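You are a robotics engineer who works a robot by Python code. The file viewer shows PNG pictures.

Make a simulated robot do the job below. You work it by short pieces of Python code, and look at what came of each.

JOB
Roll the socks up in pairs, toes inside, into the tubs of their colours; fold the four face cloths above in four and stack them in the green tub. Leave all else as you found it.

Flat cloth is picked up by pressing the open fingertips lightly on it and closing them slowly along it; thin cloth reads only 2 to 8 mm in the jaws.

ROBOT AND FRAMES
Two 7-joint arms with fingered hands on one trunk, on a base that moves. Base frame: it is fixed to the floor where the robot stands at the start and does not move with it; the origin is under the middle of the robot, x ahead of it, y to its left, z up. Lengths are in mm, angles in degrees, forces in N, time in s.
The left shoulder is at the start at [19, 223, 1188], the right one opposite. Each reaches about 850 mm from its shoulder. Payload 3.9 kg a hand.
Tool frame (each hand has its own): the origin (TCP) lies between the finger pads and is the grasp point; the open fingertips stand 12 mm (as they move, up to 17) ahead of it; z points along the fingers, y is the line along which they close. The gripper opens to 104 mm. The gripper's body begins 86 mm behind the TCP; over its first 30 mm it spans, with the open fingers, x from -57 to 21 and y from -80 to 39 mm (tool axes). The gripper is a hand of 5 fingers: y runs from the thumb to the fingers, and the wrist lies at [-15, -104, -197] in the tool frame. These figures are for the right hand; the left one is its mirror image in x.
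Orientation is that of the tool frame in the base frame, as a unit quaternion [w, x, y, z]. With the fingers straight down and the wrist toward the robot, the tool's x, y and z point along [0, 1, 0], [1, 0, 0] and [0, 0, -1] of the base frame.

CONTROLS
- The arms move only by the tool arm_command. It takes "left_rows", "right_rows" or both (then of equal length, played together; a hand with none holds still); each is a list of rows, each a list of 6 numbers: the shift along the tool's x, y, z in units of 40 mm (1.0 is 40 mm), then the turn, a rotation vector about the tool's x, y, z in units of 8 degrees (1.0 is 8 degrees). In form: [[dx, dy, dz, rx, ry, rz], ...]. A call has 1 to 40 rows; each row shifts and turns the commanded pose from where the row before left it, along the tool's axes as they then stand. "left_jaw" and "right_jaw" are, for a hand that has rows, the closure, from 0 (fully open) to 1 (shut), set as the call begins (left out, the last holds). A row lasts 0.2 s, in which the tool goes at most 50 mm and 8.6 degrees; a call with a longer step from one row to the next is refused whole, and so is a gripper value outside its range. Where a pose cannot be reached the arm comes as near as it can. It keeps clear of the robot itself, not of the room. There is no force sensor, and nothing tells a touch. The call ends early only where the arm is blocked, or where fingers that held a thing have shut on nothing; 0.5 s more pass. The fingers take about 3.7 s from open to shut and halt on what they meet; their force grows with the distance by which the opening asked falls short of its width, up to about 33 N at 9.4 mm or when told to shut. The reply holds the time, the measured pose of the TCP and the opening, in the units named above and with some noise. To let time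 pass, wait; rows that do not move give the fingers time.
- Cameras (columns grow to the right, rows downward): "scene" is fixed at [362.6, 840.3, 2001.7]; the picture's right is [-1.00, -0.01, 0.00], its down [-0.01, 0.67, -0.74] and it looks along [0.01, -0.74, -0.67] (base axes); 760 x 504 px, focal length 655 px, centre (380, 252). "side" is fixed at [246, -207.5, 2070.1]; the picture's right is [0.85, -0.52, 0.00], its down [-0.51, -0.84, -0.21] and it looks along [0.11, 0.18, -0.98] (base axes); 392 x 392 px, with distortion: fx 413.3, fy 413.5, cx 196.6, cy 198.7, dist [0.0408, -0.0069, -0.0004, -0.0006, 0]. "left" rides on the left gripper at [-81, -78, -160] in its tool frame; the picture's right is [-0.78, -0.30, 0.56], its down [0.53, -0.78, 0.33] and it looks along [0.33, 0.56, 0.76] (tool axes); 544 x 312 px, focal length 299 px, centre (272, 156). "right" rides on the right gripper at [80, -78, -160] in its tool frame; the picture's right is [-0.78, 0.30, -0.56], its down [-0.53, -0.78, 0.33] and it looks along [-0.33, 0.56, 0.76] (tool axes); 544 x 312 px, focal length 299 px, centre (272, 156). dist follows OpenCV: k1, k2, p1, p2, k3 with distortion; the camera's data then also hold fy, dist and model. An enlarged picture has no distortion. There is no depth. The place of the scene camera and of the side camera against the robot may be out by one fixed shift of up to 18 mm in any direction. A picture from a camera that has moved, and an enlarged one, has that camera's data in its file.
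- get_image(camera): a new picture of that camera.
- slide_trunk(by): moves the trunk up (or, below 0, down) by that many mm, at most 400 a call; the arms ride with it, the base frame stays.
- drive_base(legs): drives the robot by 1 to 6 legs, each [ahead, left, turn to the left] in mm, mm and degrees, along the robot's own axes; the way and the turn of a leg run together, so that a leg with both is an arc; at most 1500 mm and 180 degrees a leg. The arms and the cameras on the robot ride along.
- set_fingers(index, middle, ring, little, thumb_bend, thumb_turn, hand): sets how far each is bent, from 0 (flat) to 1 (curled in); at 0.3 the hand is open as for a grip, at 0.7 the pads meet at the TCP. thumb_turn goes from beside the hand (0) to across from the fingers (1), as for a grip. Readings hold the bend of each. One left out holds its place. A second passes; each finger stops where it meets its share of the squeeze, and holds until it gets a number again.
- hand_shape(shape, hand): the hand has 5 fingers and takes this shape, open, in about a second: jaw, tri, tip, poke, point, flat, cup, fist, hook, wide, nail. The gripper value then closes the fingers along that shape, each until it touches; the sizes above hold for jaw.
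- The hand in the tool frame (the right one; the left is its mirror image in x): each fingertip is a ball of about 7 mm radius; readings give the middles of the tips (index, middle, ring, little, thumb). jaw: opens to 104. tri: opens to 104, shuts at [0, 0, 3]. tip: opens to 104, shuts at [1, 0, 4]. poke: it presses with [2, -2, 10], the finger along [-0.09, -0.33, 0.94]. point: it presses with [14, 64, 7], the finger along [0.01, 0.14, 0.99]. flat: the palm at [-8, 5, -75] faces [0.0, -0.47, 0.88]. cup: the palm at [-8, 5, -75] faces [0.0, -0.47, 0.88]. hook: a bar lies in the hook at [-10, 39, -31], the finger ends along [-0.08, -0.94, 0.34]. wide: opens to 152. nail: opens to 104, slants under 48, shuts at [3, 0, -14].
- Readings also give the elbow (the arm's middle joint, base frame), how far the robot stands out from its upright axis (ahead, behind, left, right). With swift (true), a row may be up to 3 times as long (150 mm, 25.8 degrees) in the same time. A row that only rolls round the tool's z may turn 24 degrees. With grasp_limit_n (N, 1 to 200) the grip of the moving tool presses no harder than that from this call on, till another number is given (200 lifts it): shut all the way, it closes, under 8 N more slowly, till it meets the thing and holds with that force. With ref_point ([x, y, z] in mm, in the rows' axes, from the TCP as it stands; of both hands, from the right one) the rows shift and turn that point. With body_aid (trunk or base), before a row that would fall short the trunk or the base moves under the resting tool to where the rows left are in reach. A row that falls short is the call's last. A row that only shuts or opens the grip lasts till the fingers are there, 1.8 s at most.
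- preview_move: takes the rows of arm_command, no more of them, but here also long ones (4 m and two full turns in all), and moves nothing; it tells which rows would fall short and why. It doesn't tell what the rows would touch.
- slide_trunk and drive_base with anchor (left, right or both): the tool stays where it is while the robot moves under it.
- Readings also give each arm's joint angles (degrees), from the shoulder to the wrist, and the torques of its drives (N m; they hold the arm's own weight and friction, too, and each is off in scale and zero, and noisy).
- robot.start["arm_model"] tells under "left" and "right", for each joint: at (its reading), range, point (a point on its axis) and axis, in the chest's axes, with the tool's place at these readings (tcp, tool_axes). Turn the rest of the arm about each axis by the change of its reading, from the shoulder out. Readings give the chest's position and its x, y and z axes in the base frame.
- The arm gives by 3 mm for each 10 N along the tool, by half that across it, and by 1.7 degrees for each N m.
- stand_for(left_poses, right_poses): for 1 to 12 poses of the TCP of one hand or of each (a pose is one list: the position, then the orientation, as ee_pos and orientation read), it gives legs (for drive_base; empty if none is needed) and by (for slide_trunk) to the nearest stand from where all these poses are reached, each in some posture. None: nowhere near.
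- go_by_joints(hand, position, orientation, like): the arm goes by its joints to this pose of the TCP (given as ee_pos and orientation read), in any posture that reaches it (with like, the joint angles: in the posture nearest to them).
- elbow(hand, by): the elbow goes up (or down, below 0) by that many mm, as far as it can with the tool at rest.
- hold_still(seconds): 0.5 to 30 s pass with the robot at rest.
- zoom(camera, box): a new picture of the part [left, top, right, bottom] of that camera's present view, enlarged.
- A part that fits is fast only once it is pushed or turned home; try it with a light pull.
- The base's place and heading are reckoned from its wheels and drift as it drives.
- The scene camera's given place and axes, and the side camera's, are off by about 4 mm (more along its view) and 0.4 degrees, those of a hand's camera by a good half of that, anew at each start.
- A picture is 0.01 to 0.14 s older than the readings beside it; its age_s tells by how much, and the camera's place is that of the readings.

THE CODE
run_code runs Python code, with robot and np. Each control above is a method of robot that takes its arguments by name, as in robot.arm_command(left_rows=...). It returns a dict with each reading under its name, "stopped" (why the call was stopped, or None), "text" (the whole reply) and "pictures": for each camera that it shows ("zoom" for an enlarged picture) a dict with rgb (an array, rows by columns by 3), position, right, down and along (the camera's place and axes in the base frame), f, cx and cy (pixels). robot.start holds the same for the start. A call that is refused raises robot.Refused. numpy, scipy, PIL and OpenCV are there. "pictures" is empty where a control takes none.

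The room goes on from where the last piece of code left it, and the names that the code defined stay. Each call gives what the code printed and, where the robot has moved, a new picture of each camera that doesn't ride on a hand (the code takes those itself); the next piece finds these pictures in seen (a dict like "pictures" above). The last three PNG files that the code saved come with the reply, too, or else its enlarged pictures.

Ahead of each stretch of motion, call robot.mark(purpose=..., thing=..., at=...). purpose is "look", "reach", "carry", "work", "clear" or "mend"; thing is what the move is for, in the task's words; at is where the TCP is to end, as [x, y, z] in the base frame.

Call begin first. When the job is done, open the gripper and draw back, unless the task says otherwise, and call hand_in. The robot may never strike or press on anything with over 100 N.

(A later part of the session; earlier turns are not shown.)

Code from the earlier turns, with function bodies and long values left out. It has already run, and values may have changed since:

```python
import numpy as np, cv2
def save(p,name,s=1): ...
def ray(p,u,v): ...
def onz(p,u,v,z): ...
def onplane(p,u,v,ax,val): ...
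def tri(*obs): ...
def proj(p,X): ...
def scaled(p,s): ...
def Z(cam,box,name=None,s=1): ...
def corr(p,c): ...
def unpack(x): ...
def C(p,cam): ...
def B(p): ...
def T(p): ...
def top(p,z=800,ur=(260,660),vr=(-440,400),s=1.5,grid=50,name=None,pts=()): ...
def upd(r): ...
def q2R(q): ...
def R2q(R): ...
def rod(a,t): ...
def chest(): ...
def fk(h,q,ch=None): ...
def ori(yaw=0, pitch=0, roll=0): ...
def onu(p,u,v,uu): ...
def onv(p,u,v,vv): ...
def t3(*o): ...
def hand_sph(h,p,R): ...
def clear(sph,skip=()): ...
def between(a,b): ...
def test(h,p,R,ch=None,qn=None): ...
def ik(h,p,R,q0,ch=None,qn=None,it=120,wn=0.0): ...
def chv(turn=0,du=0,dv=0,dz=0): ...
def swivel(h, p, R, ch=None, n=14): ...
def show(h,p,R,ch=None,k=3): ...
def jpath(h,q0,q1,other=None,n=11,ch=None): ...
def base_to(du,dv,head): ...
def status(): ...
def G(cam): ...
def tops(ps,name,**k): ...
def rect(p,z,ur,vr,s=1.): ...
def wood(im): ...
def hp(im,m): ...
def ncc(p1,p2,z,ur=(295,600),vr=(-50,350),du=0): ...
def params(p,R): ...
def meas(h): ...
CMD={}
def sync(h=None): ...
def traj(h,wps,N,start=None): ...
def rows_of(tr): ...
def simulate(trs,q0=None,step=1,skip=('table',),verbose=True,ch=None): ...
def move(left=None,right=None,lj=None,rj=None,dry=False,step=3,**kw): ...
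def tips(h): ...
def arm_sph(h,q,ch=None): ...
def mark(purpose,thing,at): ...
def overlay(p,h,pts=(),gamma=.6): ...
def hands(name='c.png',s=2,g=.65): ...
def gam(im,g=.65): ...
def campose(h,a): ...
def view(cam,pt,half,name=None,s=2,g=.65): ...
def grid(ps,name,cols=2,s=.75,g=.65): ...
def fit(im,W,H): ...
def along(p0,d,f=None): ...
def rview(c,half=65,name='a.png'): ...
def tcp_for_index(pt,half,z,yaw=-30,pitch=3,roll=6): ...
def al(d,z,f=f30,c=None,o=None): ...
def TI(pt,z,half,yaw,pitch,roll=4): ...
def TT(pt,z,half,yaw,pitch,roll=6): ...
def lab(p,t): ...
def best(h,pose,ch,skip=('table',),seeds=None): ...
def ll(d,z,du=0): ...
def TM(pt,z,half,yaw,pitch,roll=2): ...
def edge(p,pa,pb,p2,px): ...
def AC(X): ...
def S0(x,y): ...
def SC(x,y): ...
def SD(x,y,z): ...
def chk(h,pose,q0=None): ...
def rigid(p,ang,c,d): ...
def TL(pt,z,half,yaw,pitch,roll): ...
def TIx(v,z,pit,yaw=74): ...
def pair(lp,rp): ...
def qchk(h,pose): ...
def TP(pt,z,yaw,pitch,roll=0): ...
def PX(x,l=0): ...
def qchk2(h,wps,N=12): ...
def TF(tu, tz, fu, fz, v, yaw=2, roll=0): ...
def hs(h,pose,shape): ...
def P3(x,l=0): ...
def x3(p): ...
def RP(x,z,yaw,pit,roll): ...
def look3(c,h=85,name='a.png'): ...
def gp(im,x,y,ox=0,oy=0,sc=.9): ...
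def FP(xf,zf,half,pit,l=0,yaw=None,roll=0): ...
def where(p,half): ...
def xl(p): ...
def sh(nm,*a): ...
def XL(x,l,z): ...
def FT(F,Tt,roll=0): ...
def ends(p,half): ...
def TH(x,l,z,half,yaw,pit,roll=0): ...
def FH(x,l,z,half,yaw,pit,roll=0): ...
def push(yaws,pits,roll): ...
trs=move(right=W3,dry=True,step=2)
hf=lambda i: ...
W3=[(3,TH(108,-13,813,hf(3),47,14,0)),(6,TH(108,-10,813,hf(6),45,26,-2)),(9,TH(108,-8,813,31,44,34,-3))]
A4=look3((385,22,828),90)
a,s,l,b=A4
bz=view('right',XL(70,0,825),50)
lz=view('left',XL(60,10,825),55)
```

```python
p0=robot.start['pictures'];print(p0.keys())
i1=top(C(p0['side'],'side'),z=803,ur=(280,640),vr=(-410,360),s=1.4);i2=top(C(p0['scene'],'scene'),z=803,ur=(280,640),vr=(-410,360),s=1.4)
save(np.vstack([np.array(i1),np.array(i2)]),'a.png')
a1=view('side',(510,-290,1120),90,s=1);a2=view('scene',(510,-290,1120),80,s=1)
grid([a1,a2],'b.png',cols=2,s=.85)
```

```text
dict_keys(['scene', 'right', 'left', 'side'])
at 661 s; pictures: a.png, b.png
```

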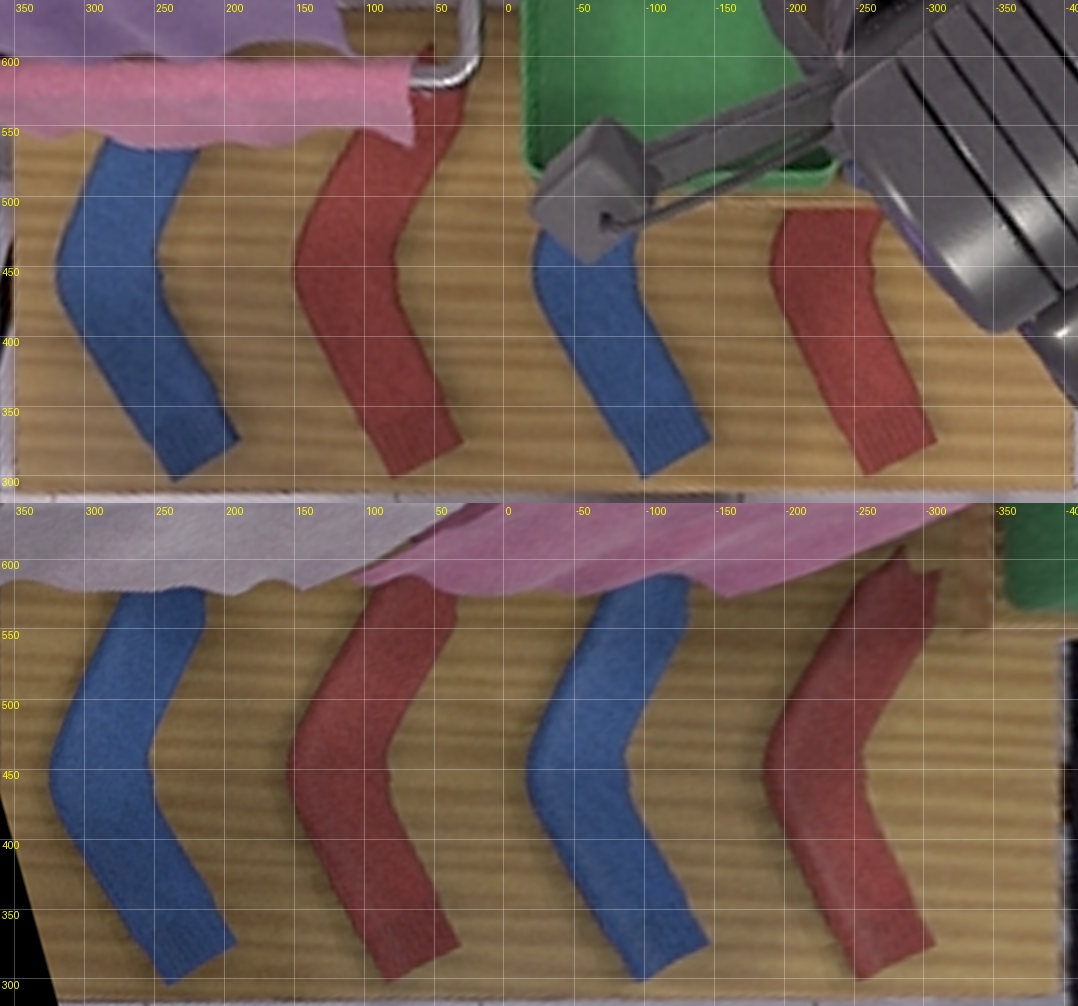

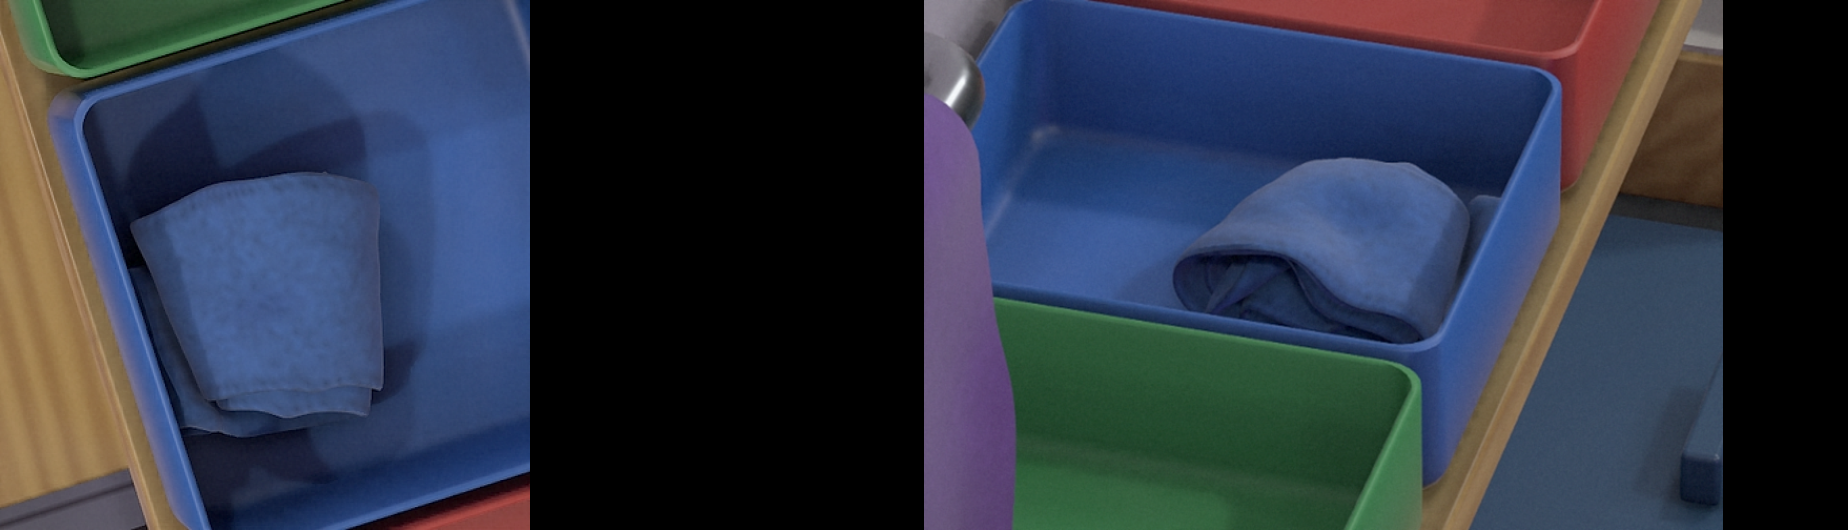

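```python
hf=lambda i:min(35,31+max(0,i-.4)*2.8)
W=[(2,FH(56,1,845,35,41,22,-2)),(6,FH(52,2,834,35,18,6,0)),(11,FH(46,3,823,35,-9,-7,2))]
trs=move(right=W,dry=True,step=2)
for i,p in enumerate(trs['right']): print(i,ends(p,hf(i)),between(hs('left',CMD['left'],'poke'),hs('right',p,'shut')))
```

```text
max step 5.5 8.0
 0 r [ 16  59 -53 120 -11 -13  57] e0 [(140, 'lowcloth', 'lit'), (146, 'rtable', 'elb')] | (120, 'fm', 'fm')
 2 r [ 37  62 -72 125   8 -29  51] e0 [(139, 'lowcloth', 'lit'), (159, 'shelf', 'palm')] | (118, 'fm', 'fm')
 4 r [ 41  57 -73 128  14 -49  53] e0 [(142, 'lowcloth', 'kn'), (153, 'shelf', 'palm')] | (115, 'fm', 'fm')
 6 r [ 42  49 -71 128  16 -69  61] e0 [(142, 'lowcloth', 'kn'), (148, 'shelf', 'heel')] | (106, 'fm', 'kn')
 8 r [ 43  40 -69 125  20 -85  69] e0 [(142, 'shelf', 'heel'), (143, 'lowcloth', 'kn')] | (90, 'kn', 'cam')
10 r [ 43  34 -66 121  23 -95  77] e0 [(137, 'lowcloth', 'heel'), (138, 'shelf', 'heel')] | (63, 'kn', 'cam')
11 r [ 43  34 -66 120  23 -96  78] e0 [(135, 'lowcloth', 'heel'), (137, 'shelf', 'heel')] | (60, 'kn', 'cam')
every row is in reach
right fingertips at the last pose, as now bent (base frame): [[387.0, -66.0, 821.0], [380.0, -82.0, 821.0], [374.0, -98.0, 824.0], [370.0, -113.0, 835.0], [329.0, -46.0, 830.0]]
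0 [array([ 57.,   2., 848.]), array([108.,  -8., 813.])] (137, 'pip', 'pip')
1 [array([ 57.,   1., 847.]), array([113.,  -8., 815.])] (136, 'pip', 'pip')
2 [array([ 56.,   1., 845.]), array([120.,  -8., 819.])] (134, 'pip', 'pip')
3 [array([ 56.,   1., 842.]), array([122.,  -4., 821.])] (132, 'pip', 'pip')
4 [array([ 55.,   1., 839.]), array([123.,   4., 823.])] (126, 'pip', 'kn')
5 [array([ 53.,   2., 837.]), array([122.,  12., 825.])] (120, 'pip', 'kn')
6 [array([ 52.,   2., 834.]), array([119.,  20., 827.])] (109, 'cam', 'cam')
7 [array([ 50.,   2., 831.]), array([116.,  27., 828.])] (100, 'cam', 'cam')
8 [array([ 49.,   2., 828.]), array([110.,  35., 829.])] (89, 'palm', 'cam')
9 [array([ 47.,   2., 826.]), array([104.,  43., 831.])] (72, 'kn', 'cam')
10 [array([ 46.,   3., 824.]), array([100.,  48., 831.])] (62, 'kn', 'cam')
11 [array([ 46.,   3., 823.]), array([ 98.,  49., 832.])] (59, 'kn', 'cam')
at 661 s; pictures: scene, side
```

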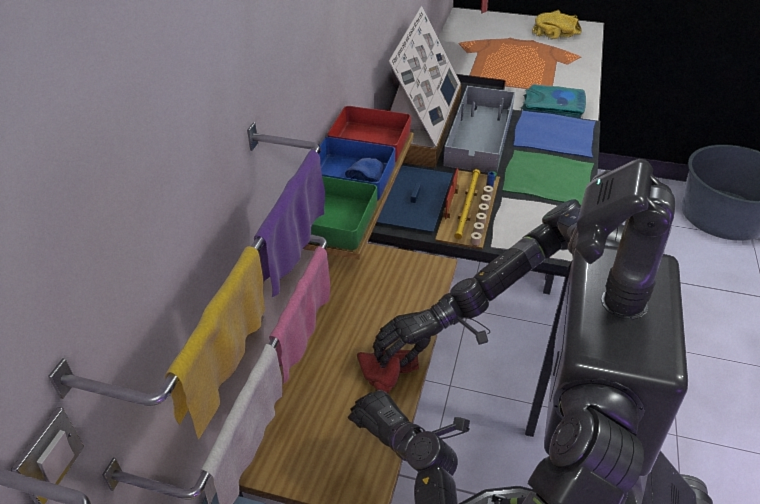

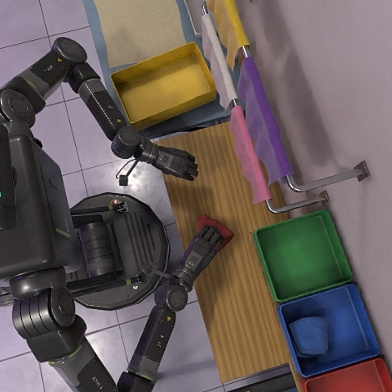

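```python
W=[(2,FH(55,1,849,35,40,24,-2)),(8,FH(49,3,845,35,0,11,1)),(12,FH(46,3,823,35,-9,-7,2))]
tr=traj('right',W,12);rr=np.array(rows_of(tr));print(np.linalg.norm(rr[:,3:],axis=1).max()*8)
for i,p in enumerate(tr): print(i,ends(p,hf(i)))
assert np.linalg.norm(rr[:,3:],axis=1).max()*8<8.55
mark('reach','red socks (regrip the core)',W[-1][1])
r=move(right=W,rj=1-56/104,grasp_limit_n=200)
print([xl(t) for t in tips('right')])
A4=look3((385,22,828),90)
```

```text
8.360978129030801
0 [array([ 57.,   2., 848.]), array([108.,  -8., 813.])]
1 [array([ 56.,   2., 848.]), array([112.,  -8., 816.])]
2 [array([ 55.,   1., 849.]), array([118.,  -7., 821.])]
3 [array([ 54.,   0., 848.]), array([120.,  -2., 823.])]
4 [array([ 53.,   1., 848.]), array([119.,   6., 825.])]
5 [array([ 51.,   1., 848.]), array([117.,  16., 827.])]
6 [array([ 50.,   2., 847.]), array([113.,  26., 828.])]
7 [array([ 49.,   2., 846.]), array([109.,  35., 830.])]
8 [array([ 49.,   3., 845.]), array([107.,  40., 832.])]
9 [array([ 48.,   3., 841.]), array([104.,  44., 833.])]
10 [array([ 47.,   3., 833.]), array([101.,  47., 832.])]
11 [array([ 46.,   3., 826.]), array([ 99.,  49., 832.])]
12 [array([ 46.,   3., 823.]), array([ 98.,  49., 832.])]
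right at [360.3  37.1 829.3  -8.9  -6.9   2.3] off [-0.9  0.3 -1.2  0.1  0.1  0.3] gap 57.1 elb [ 149. -231.  942.]
[array([ 42.,   9., 822.]), array([ 55.,  -4., 821.]), array([ 65., -18., 823.]), array([ 73., -31., 835.]), array([100.,  52., 831.])]
at 664 s; pictures: scene, side, a.png
```

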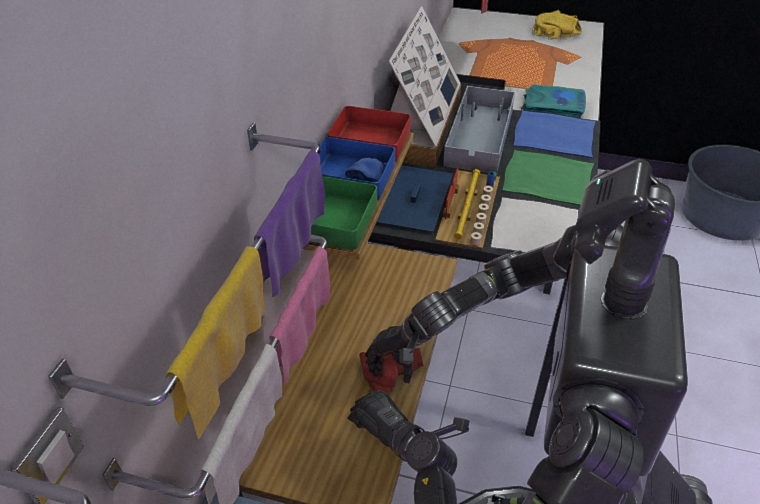

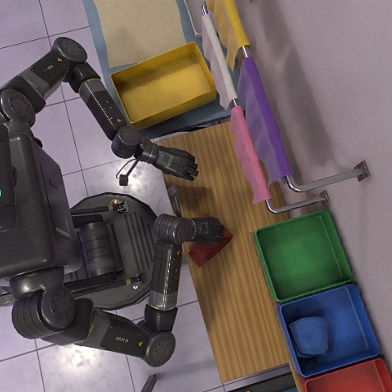

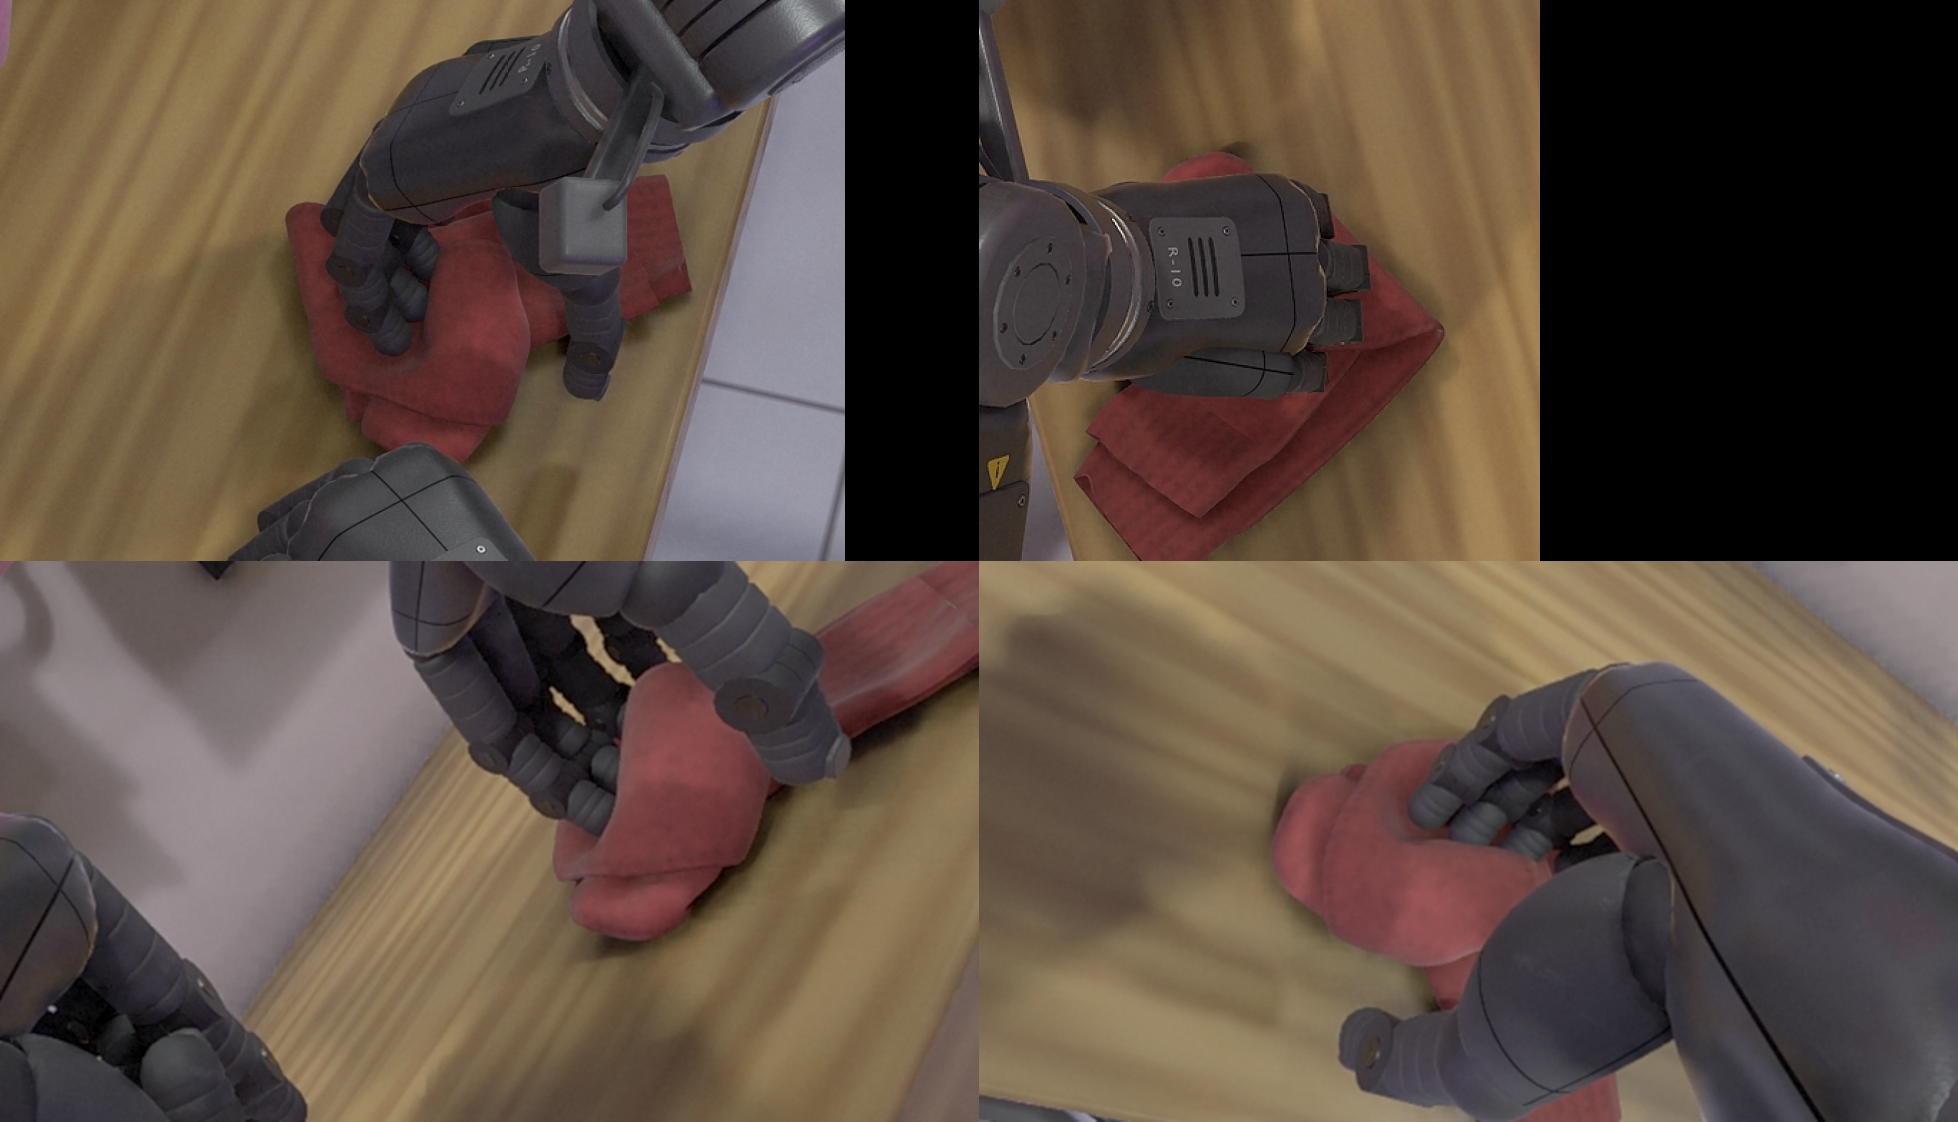

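```python
hf=lambda i:max(15.5,35.5-max(0,i-.4)*1.9)
W=[(4,FH(46,3,821,hf(4),-9,1,2)),(11,FH(50,6,821,15.5,-9,4,2))]
mark('work','red socks (grip the core)',W[-1][1])
r=move(right=W,rj=1-17/104,grasp_limit_n=5)
print([xl(t) for t in tips('right')])
A4=look3((385,25,828),85)
```

```text
right at [373.4  34.7 822.   -9.    4.2   2.3] off [-1.3  0.4 -1.2  0.   0.2  0.3] gap 16.3 elb [ 137. -240.  939.]
[array([ 49.,  13., 821.]), array([ 60.,   0., 820.]), array([ 74.,  -9., 821.]), array([ 84., -21., 833.]), array([ 73.,  28., 819.])]
at 667 s; pictures: scene, side, a.png
```

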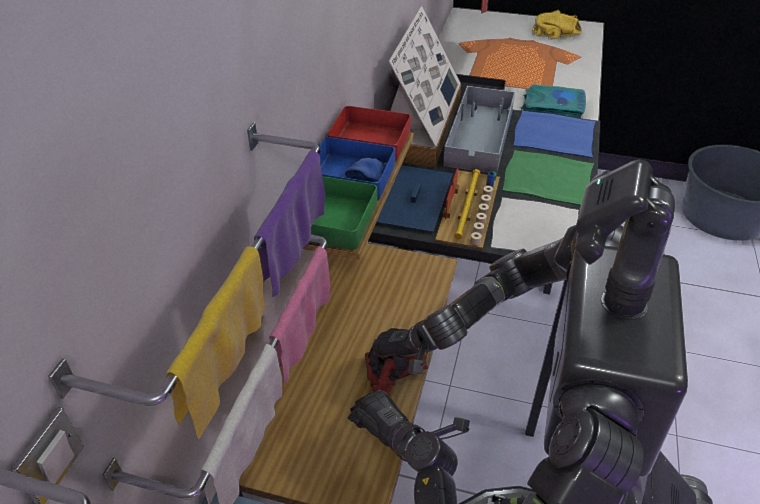

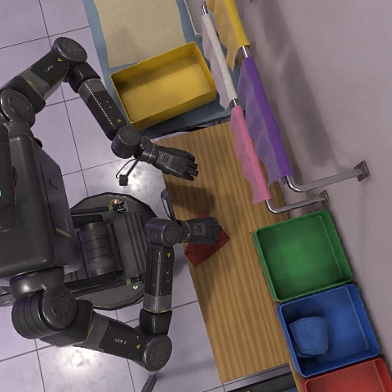

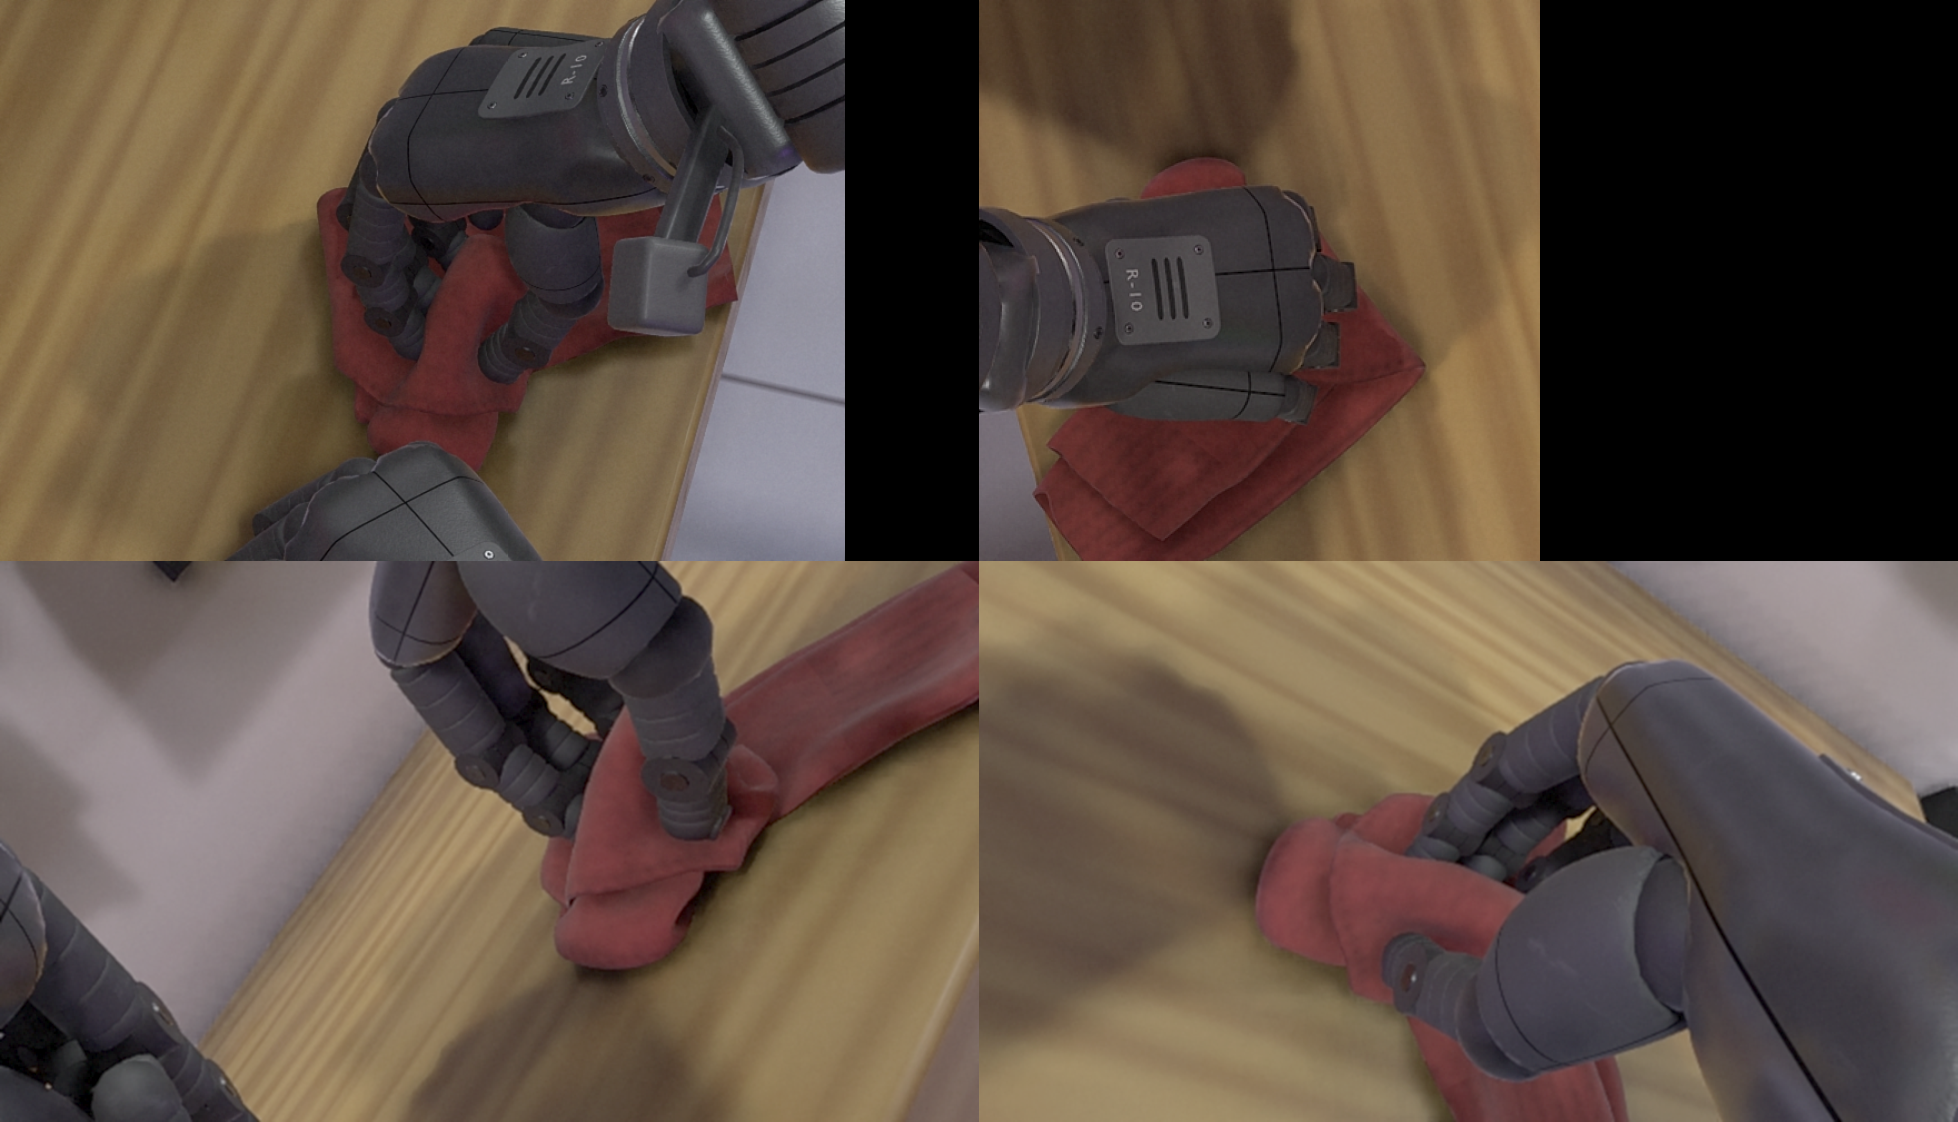

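```python
def TC(x,l,z,yaw,pit,roll=0): return list(XL(x,l,z))+[yaw,pit,roll]
print(xl(CMD['right'][:3]))
W=[(2,TC(62,16,828,-6,10,2)),(6,TC(54,3,834,17,24,1)),(11,TC(34,-9,833,41,34,-2))]
trs=move(right=W,dry=True,step=2)
for i,p in enumerate(trs['right']): print(i,ends(p,13))
```

```text
[ 62.  16. 823.]
max step 6.1 7.7
 0 r [ 31  31 -59 122   3 -93  72] e0 [(142, 'lowcloth', 'kn'), (155, 'shelf', 'heel')] | (53, 'kn', 'cam')
 2 r [ 30  33 -62 124  -3 -89  72] e0 [(142, 'lowcloth', 'kn'), (164, 'shelf', 'heel')] | (63, 'palm', 'cam')
 4 r [ 29  40 -64 126  -8 -76  70] e0 [(142, 'lowcloth', 'kn'), (150, 'rtable', 'elb')] | (78, 'cam', 'cam')
 6 r [ 29  48 -66 125 -10 -56  69] e0 [(132, 'lowcloth', 'lit'), (143, 'rtable', 'elb')] | (103, 'fm', 'kn')
 8 r [ 30  53 -66 121 -13 -37  68] e0 [(123, 'lowcloth', 'lit'), (148, 'rtable', 'elb')] | (107, 'fm', 'fm')
10 r [ 31  55 -66 115 -15 -20  67] e0 [(118, 'lowcloth', 'lit'), (152, 'rtable', 'elb')] | (107, 'fm', 'fm')
11 r [ 31  55 -66 114 -16 -18  67] e0 [(117, 'lowcloth', 'lit'), (153, 'rtable', 'elb')] | (107, 'fm', 'fm')
every row is in reach
right fingertips at the last pose, as now bent (base frame): [[412.0, -71.0, 836.0], [419.0, -86.0, 837.0], [422.0, -103.0, 836.0], [423.0, -119.0, 849.0], [393.0, -85.0, 821.0]]
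0 [array([ 52.,   8., 821.]), array([ 71.,  25., 819.])]
1 [array([ 52.,   8., 823.]), array([ 71.,  25., 820.])]
2 [array([ 52.,   8., 827.]), array([ 71.,  24., 822.])]
3 [array([ 50.,   7., 830.]), array([ 71.,  21., 824.])]
4 [array([ 48.,   4., 833.]), array([ 70.,  16., 825.])]
5 [array([ 45.,   1., 835.]), array([ 67.,  10., 826.])]
6 [array([ 41.,  -1., 836.]), array([ 64.,   6., 826.])]
7 [array([ 37.,  -2., 837.]), array([ 60.,   2., 825.])]
8 [array([ 32.,  -4., 837.]), array([ 54.,  -2., 824.])]
9 [array([ 27.,  -5., 837.]), array([ 49.,  -6., 824.])]
10 [array([ 23.,  -7., 838.]), array([ 45.,  -9., 823.])]
11 [array([ 21.,  -7., 838.]), array([ 43., -10., 823.])]
at 667 s; pictures: scene, side
```

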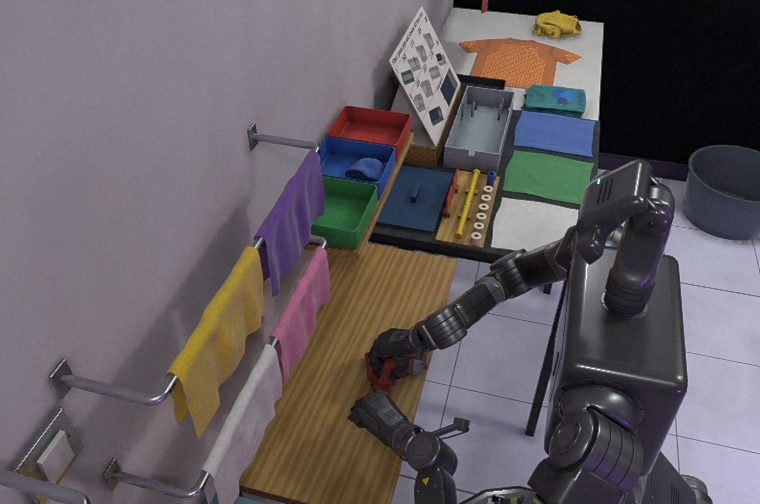

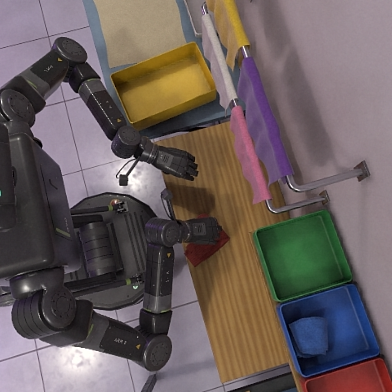

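```python
W=[(1,TC(62,16,823.5,-9,4,2)),(3,TC(62,16,828,-6,10,2)),(7,TC(54,3,834,17,24,1)),(12,TC(34,-9,833,41,34,-2))]
mark('work','red socks (tighten the roll)',W[-1][1])
r=move(right=W,rj=1-10/104,grasp_limit_n=5)
print([xl(t) for t in tips('right')])
A4=look3((400,20,825),90)
```

```text
right at [410.1  27.5 831.8  41.   34.   -2.1] off [-1.7 -0.5 -1.2  0.  -0.  -0.1] gap 6.2 elb [  92. -344. 1012.]
[array([ 26.,  -1., 834.]), array([ 24., -18., 834.]), array([ 28., -36., 834.]), array([ 32., -50., 846.]), array([ 45., -10., 823.])]
at 670 s; pictures: scene, side, a.png
```

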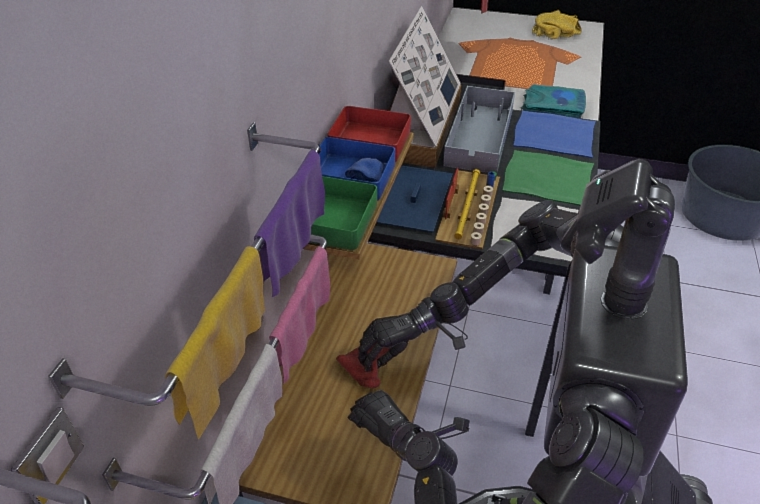

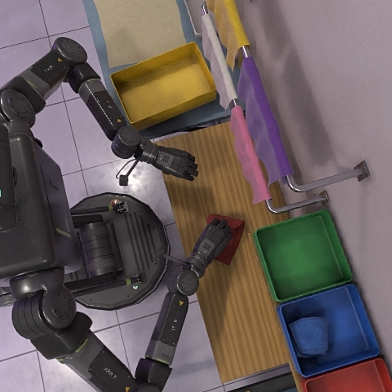

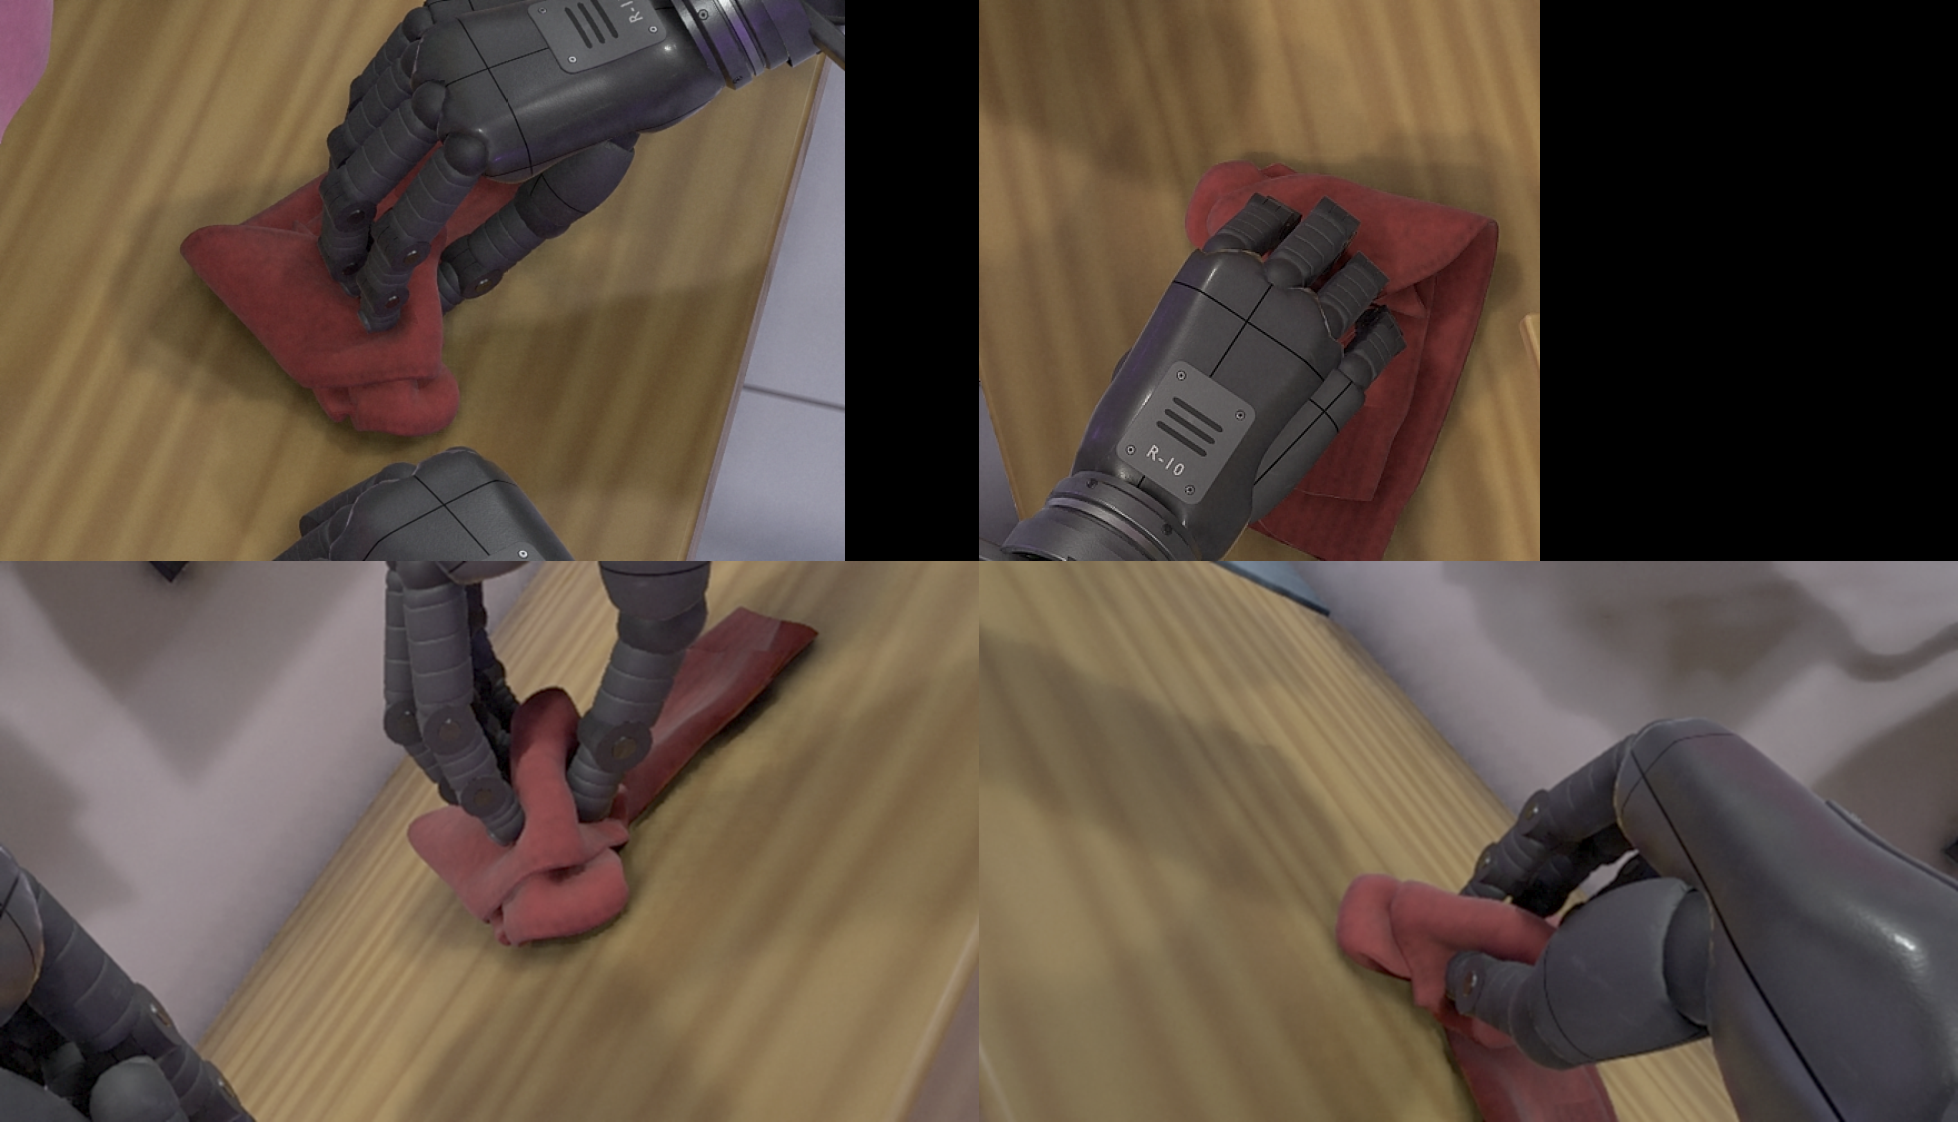

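```python
a,s,l,b=A4
s2=view('side',(410,0,815),110,s=1.5)
i1=top(s2,z=812,ur=(320,520),vr=(-110,90),s=3,grid=20);i2=top(a,z=812,ur=(320,520),vr=(-110,90),s=3,grid=20)
bz=view('right',(405,25,825),50);lz=view('left',(415,35,822),50)
im=np.hstack([np.array(i1),np.array(i2)])
im2=np.hstack([cv2.resize(gam(p['rgb'],.55),(600,344),interpolation=cv2.INTER_AREA) for p in(lz,bz)])
save(np.vstack([im,im2]),'a.png',1.4)
```

```text
at 674 s; pictures: a.png
```

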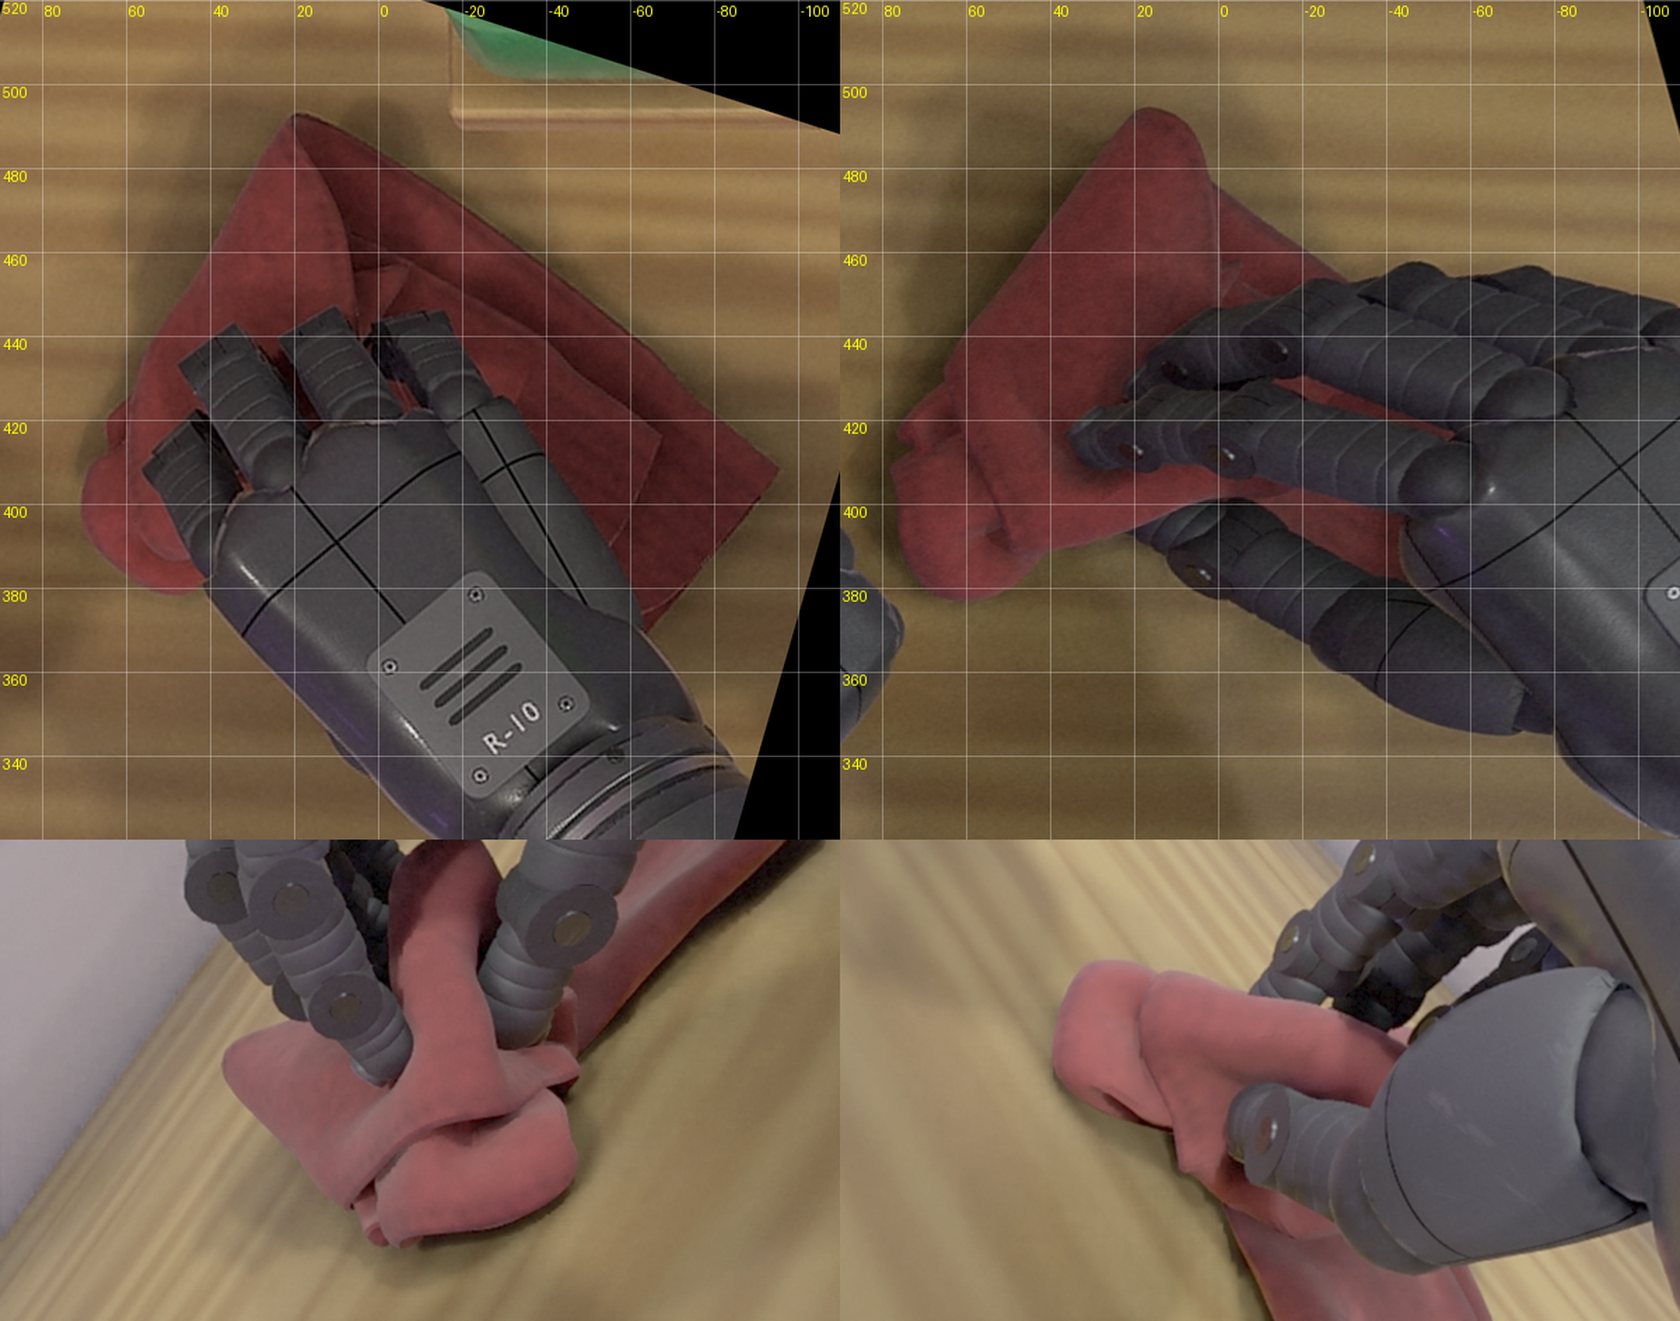

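```python
YW=56;c0=np.array([462.,41.]);d=np.array([-np.cos(np.radians(YW)),-np.sin(np.radians(YW))]);n=np.array([-np.sin(np.radians(YW)),np.cos(np.radians(YW))])
print(ends(CMD['right'],10.5),[xl(t) for t in tips('right')])
hf=lambda i:min(36,10.5+max(0,i-.4)*2.8)
W=[(4,TH(50,36,825,hf(4),42,24,-3)),(8,TH(51,35,826,hf(8),44,10,-3)),(13,TH(52,34,827,36,45,-13.5,-1))]
trs=move(right=W,dry=True,step=3)
for i,p in enumerate(trs['right']): print(i,ends(p,hf(i)))
```

```text
[array([ 29.,  32., 836.]), array([ 46.,  36., 824.])] [array([ 28.,  39., 834.]), array([ 33.,  23., 834.]), array([ 44.,   7., 834.]), array([ 53.,  -4., 846.]), array([ 49.,  38., 823.])]
max step 3.8 6.2
 0 r [ 31  55 -66 114 -15 -18  67] e0 [(117, 'lowcloth', 'lit'), (152, 'rtable', 'elb')] | (106, 'fm', 'fm')
 3 r [ 46  55 -79 115  -1 -25  61] e0 [(110, 'lowcloth', 'kn'), (139, 'shelf', 'heel')] | (103, 'fm', 'fm')
 6 r [ 62  52 -91 114  19 -31  51] e0 [(98, 'lowcloth', 'kn'), (114, 'shelf', 'flange')] | (94, 'fm', 'kn')
 9 r [  76   45 -101  109   41  -38   41] e0 [(71, 'shelf', 'wrist'), (80, 'lowcloth', 'palm')] | (86, 'fm', 'kn')
12 r [  84   35 -107   99   67  -47   28] e0 [(29, 'shelf', 'wrist'), (46, 'tubs', 'wrist')] | (87, 'fm', 'kn')
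13 r [  84   34 -107   97   69  -49   27] e0 [(27, 'shelf', 'wrist'), (42, 'tubs', 'fore')] | (87, 'fm', 'kn')
every row is in reach
right fingertips at the last pose, as now bent (base frame): [[430.0, -63.0, 814.0], [438.0, -78.0, 814.0], [442.0, -95.0, 819.0], [453.0, -104.0, 831.0], [413.0, -79.0, 820.0]]
0 [array([ 29.,  32., 836.]), array([ 46.,  36., 824.])]
1 [array([ 27.,  31., 837.]), array([ 46.,  36., 824.])]
2 [array([ 23.,  30., 839.]), array([ 48.,  36., 824.])]
3 [array([ 18.,  28., 841.]), array([ 49.,  36., 825.])]
4 [array([ 13.,  27., 842.]), array([ 50.,  36., 825.])]
5 [array([  8.,  26., 841.]), array([ 50.,  36., 825.])]
6 [array([  1.,  24., 841.]), array([ 50.,  35., 825.])]
7 [array([ -5.,  23., 839.]), array([ 50.,  35., 825.])]
8 [array([-10.,  22., 837.]), array([ 51.,  35., 826.])]
9 [array([-14.,  21., 833.]), array([ 53.,  35., 827.])]
10 [array([-17.,  21., 826.]), array([ 54.,  35., 827.])]
11 [array([-17.,  21., 818.]), array([ 53.,  34., 827.])]
12 [array([-17.,  21., 812.]), array([ 52.,  34., 827.])]
13 [array([-17.,  21., 810.]), array([ 52.,  34., 827.])]
at 677 s; pictures: scene, side
```

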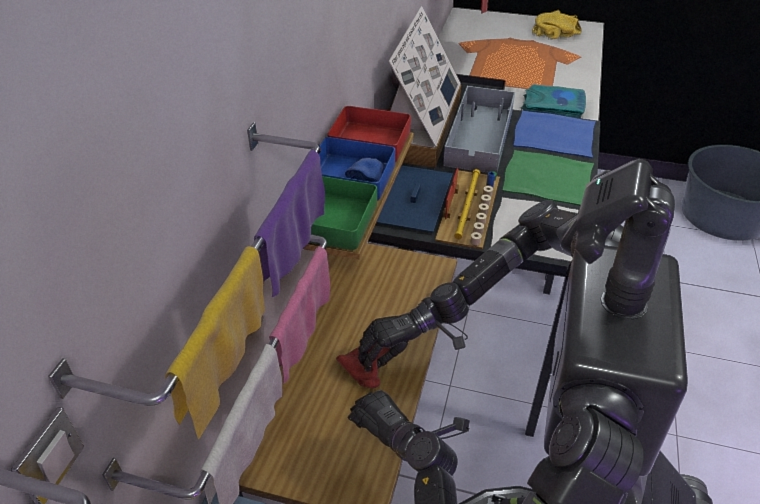

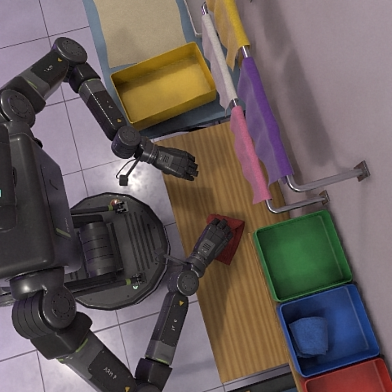

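```python
W=[(4,TH(50,36,825,hf(4),42,24,-3)),(8,TH(51,35,826,hf(8),44,10,-4)),(13,TH(52,34,826.5,36,45,-12.5,-3))]
mark('reach','red socks (grip the whole roll)',W[-1][1])
r=move(right=W,rj=1-58/104,grasp_limit_n=200)
print([xl(t) for t in tips('right')]);status()
A4=look3((425,40,822),85)
```

```text
right at [429.2  42.7 820.2  44.9 -12.4  -3.1] off [-0.8  0.3 -1.6 -0.1  0.1 -0.1] gap 56.9 elb [ 262. -258. 1140.]
[array([-18.,  27., 809.]), array([-15.,  10., 809.]), array([-13.,  -6., 812.]), array([-14., -20., 826.]), array([ 53.,  35., 826.])]
left tcp [373.2 185.9 870.4] gap 0.0 q [ 32  48 -70 128 -13 -43  56] elb [114. 588. 990.] [(50, 'tray', 'fore'), (61, 'table', 'thm'), (105, 'lowcloth', 'lit')]
right tcp [429.2  42.7 820.2] gap 56.9 q [  83   34 -106   99   64  -50   29] elb [ 262. -258. 1140.] [(34, 'table', 'fm'), (36, 'shelf', 'wrist'), (51, 'lowcloth', 'flange')]
t 679.7 base [-31.3 136.6] -15.6 chest z 1188.8 stopped None
at 680 s; pictures: scene, side, a.png
```

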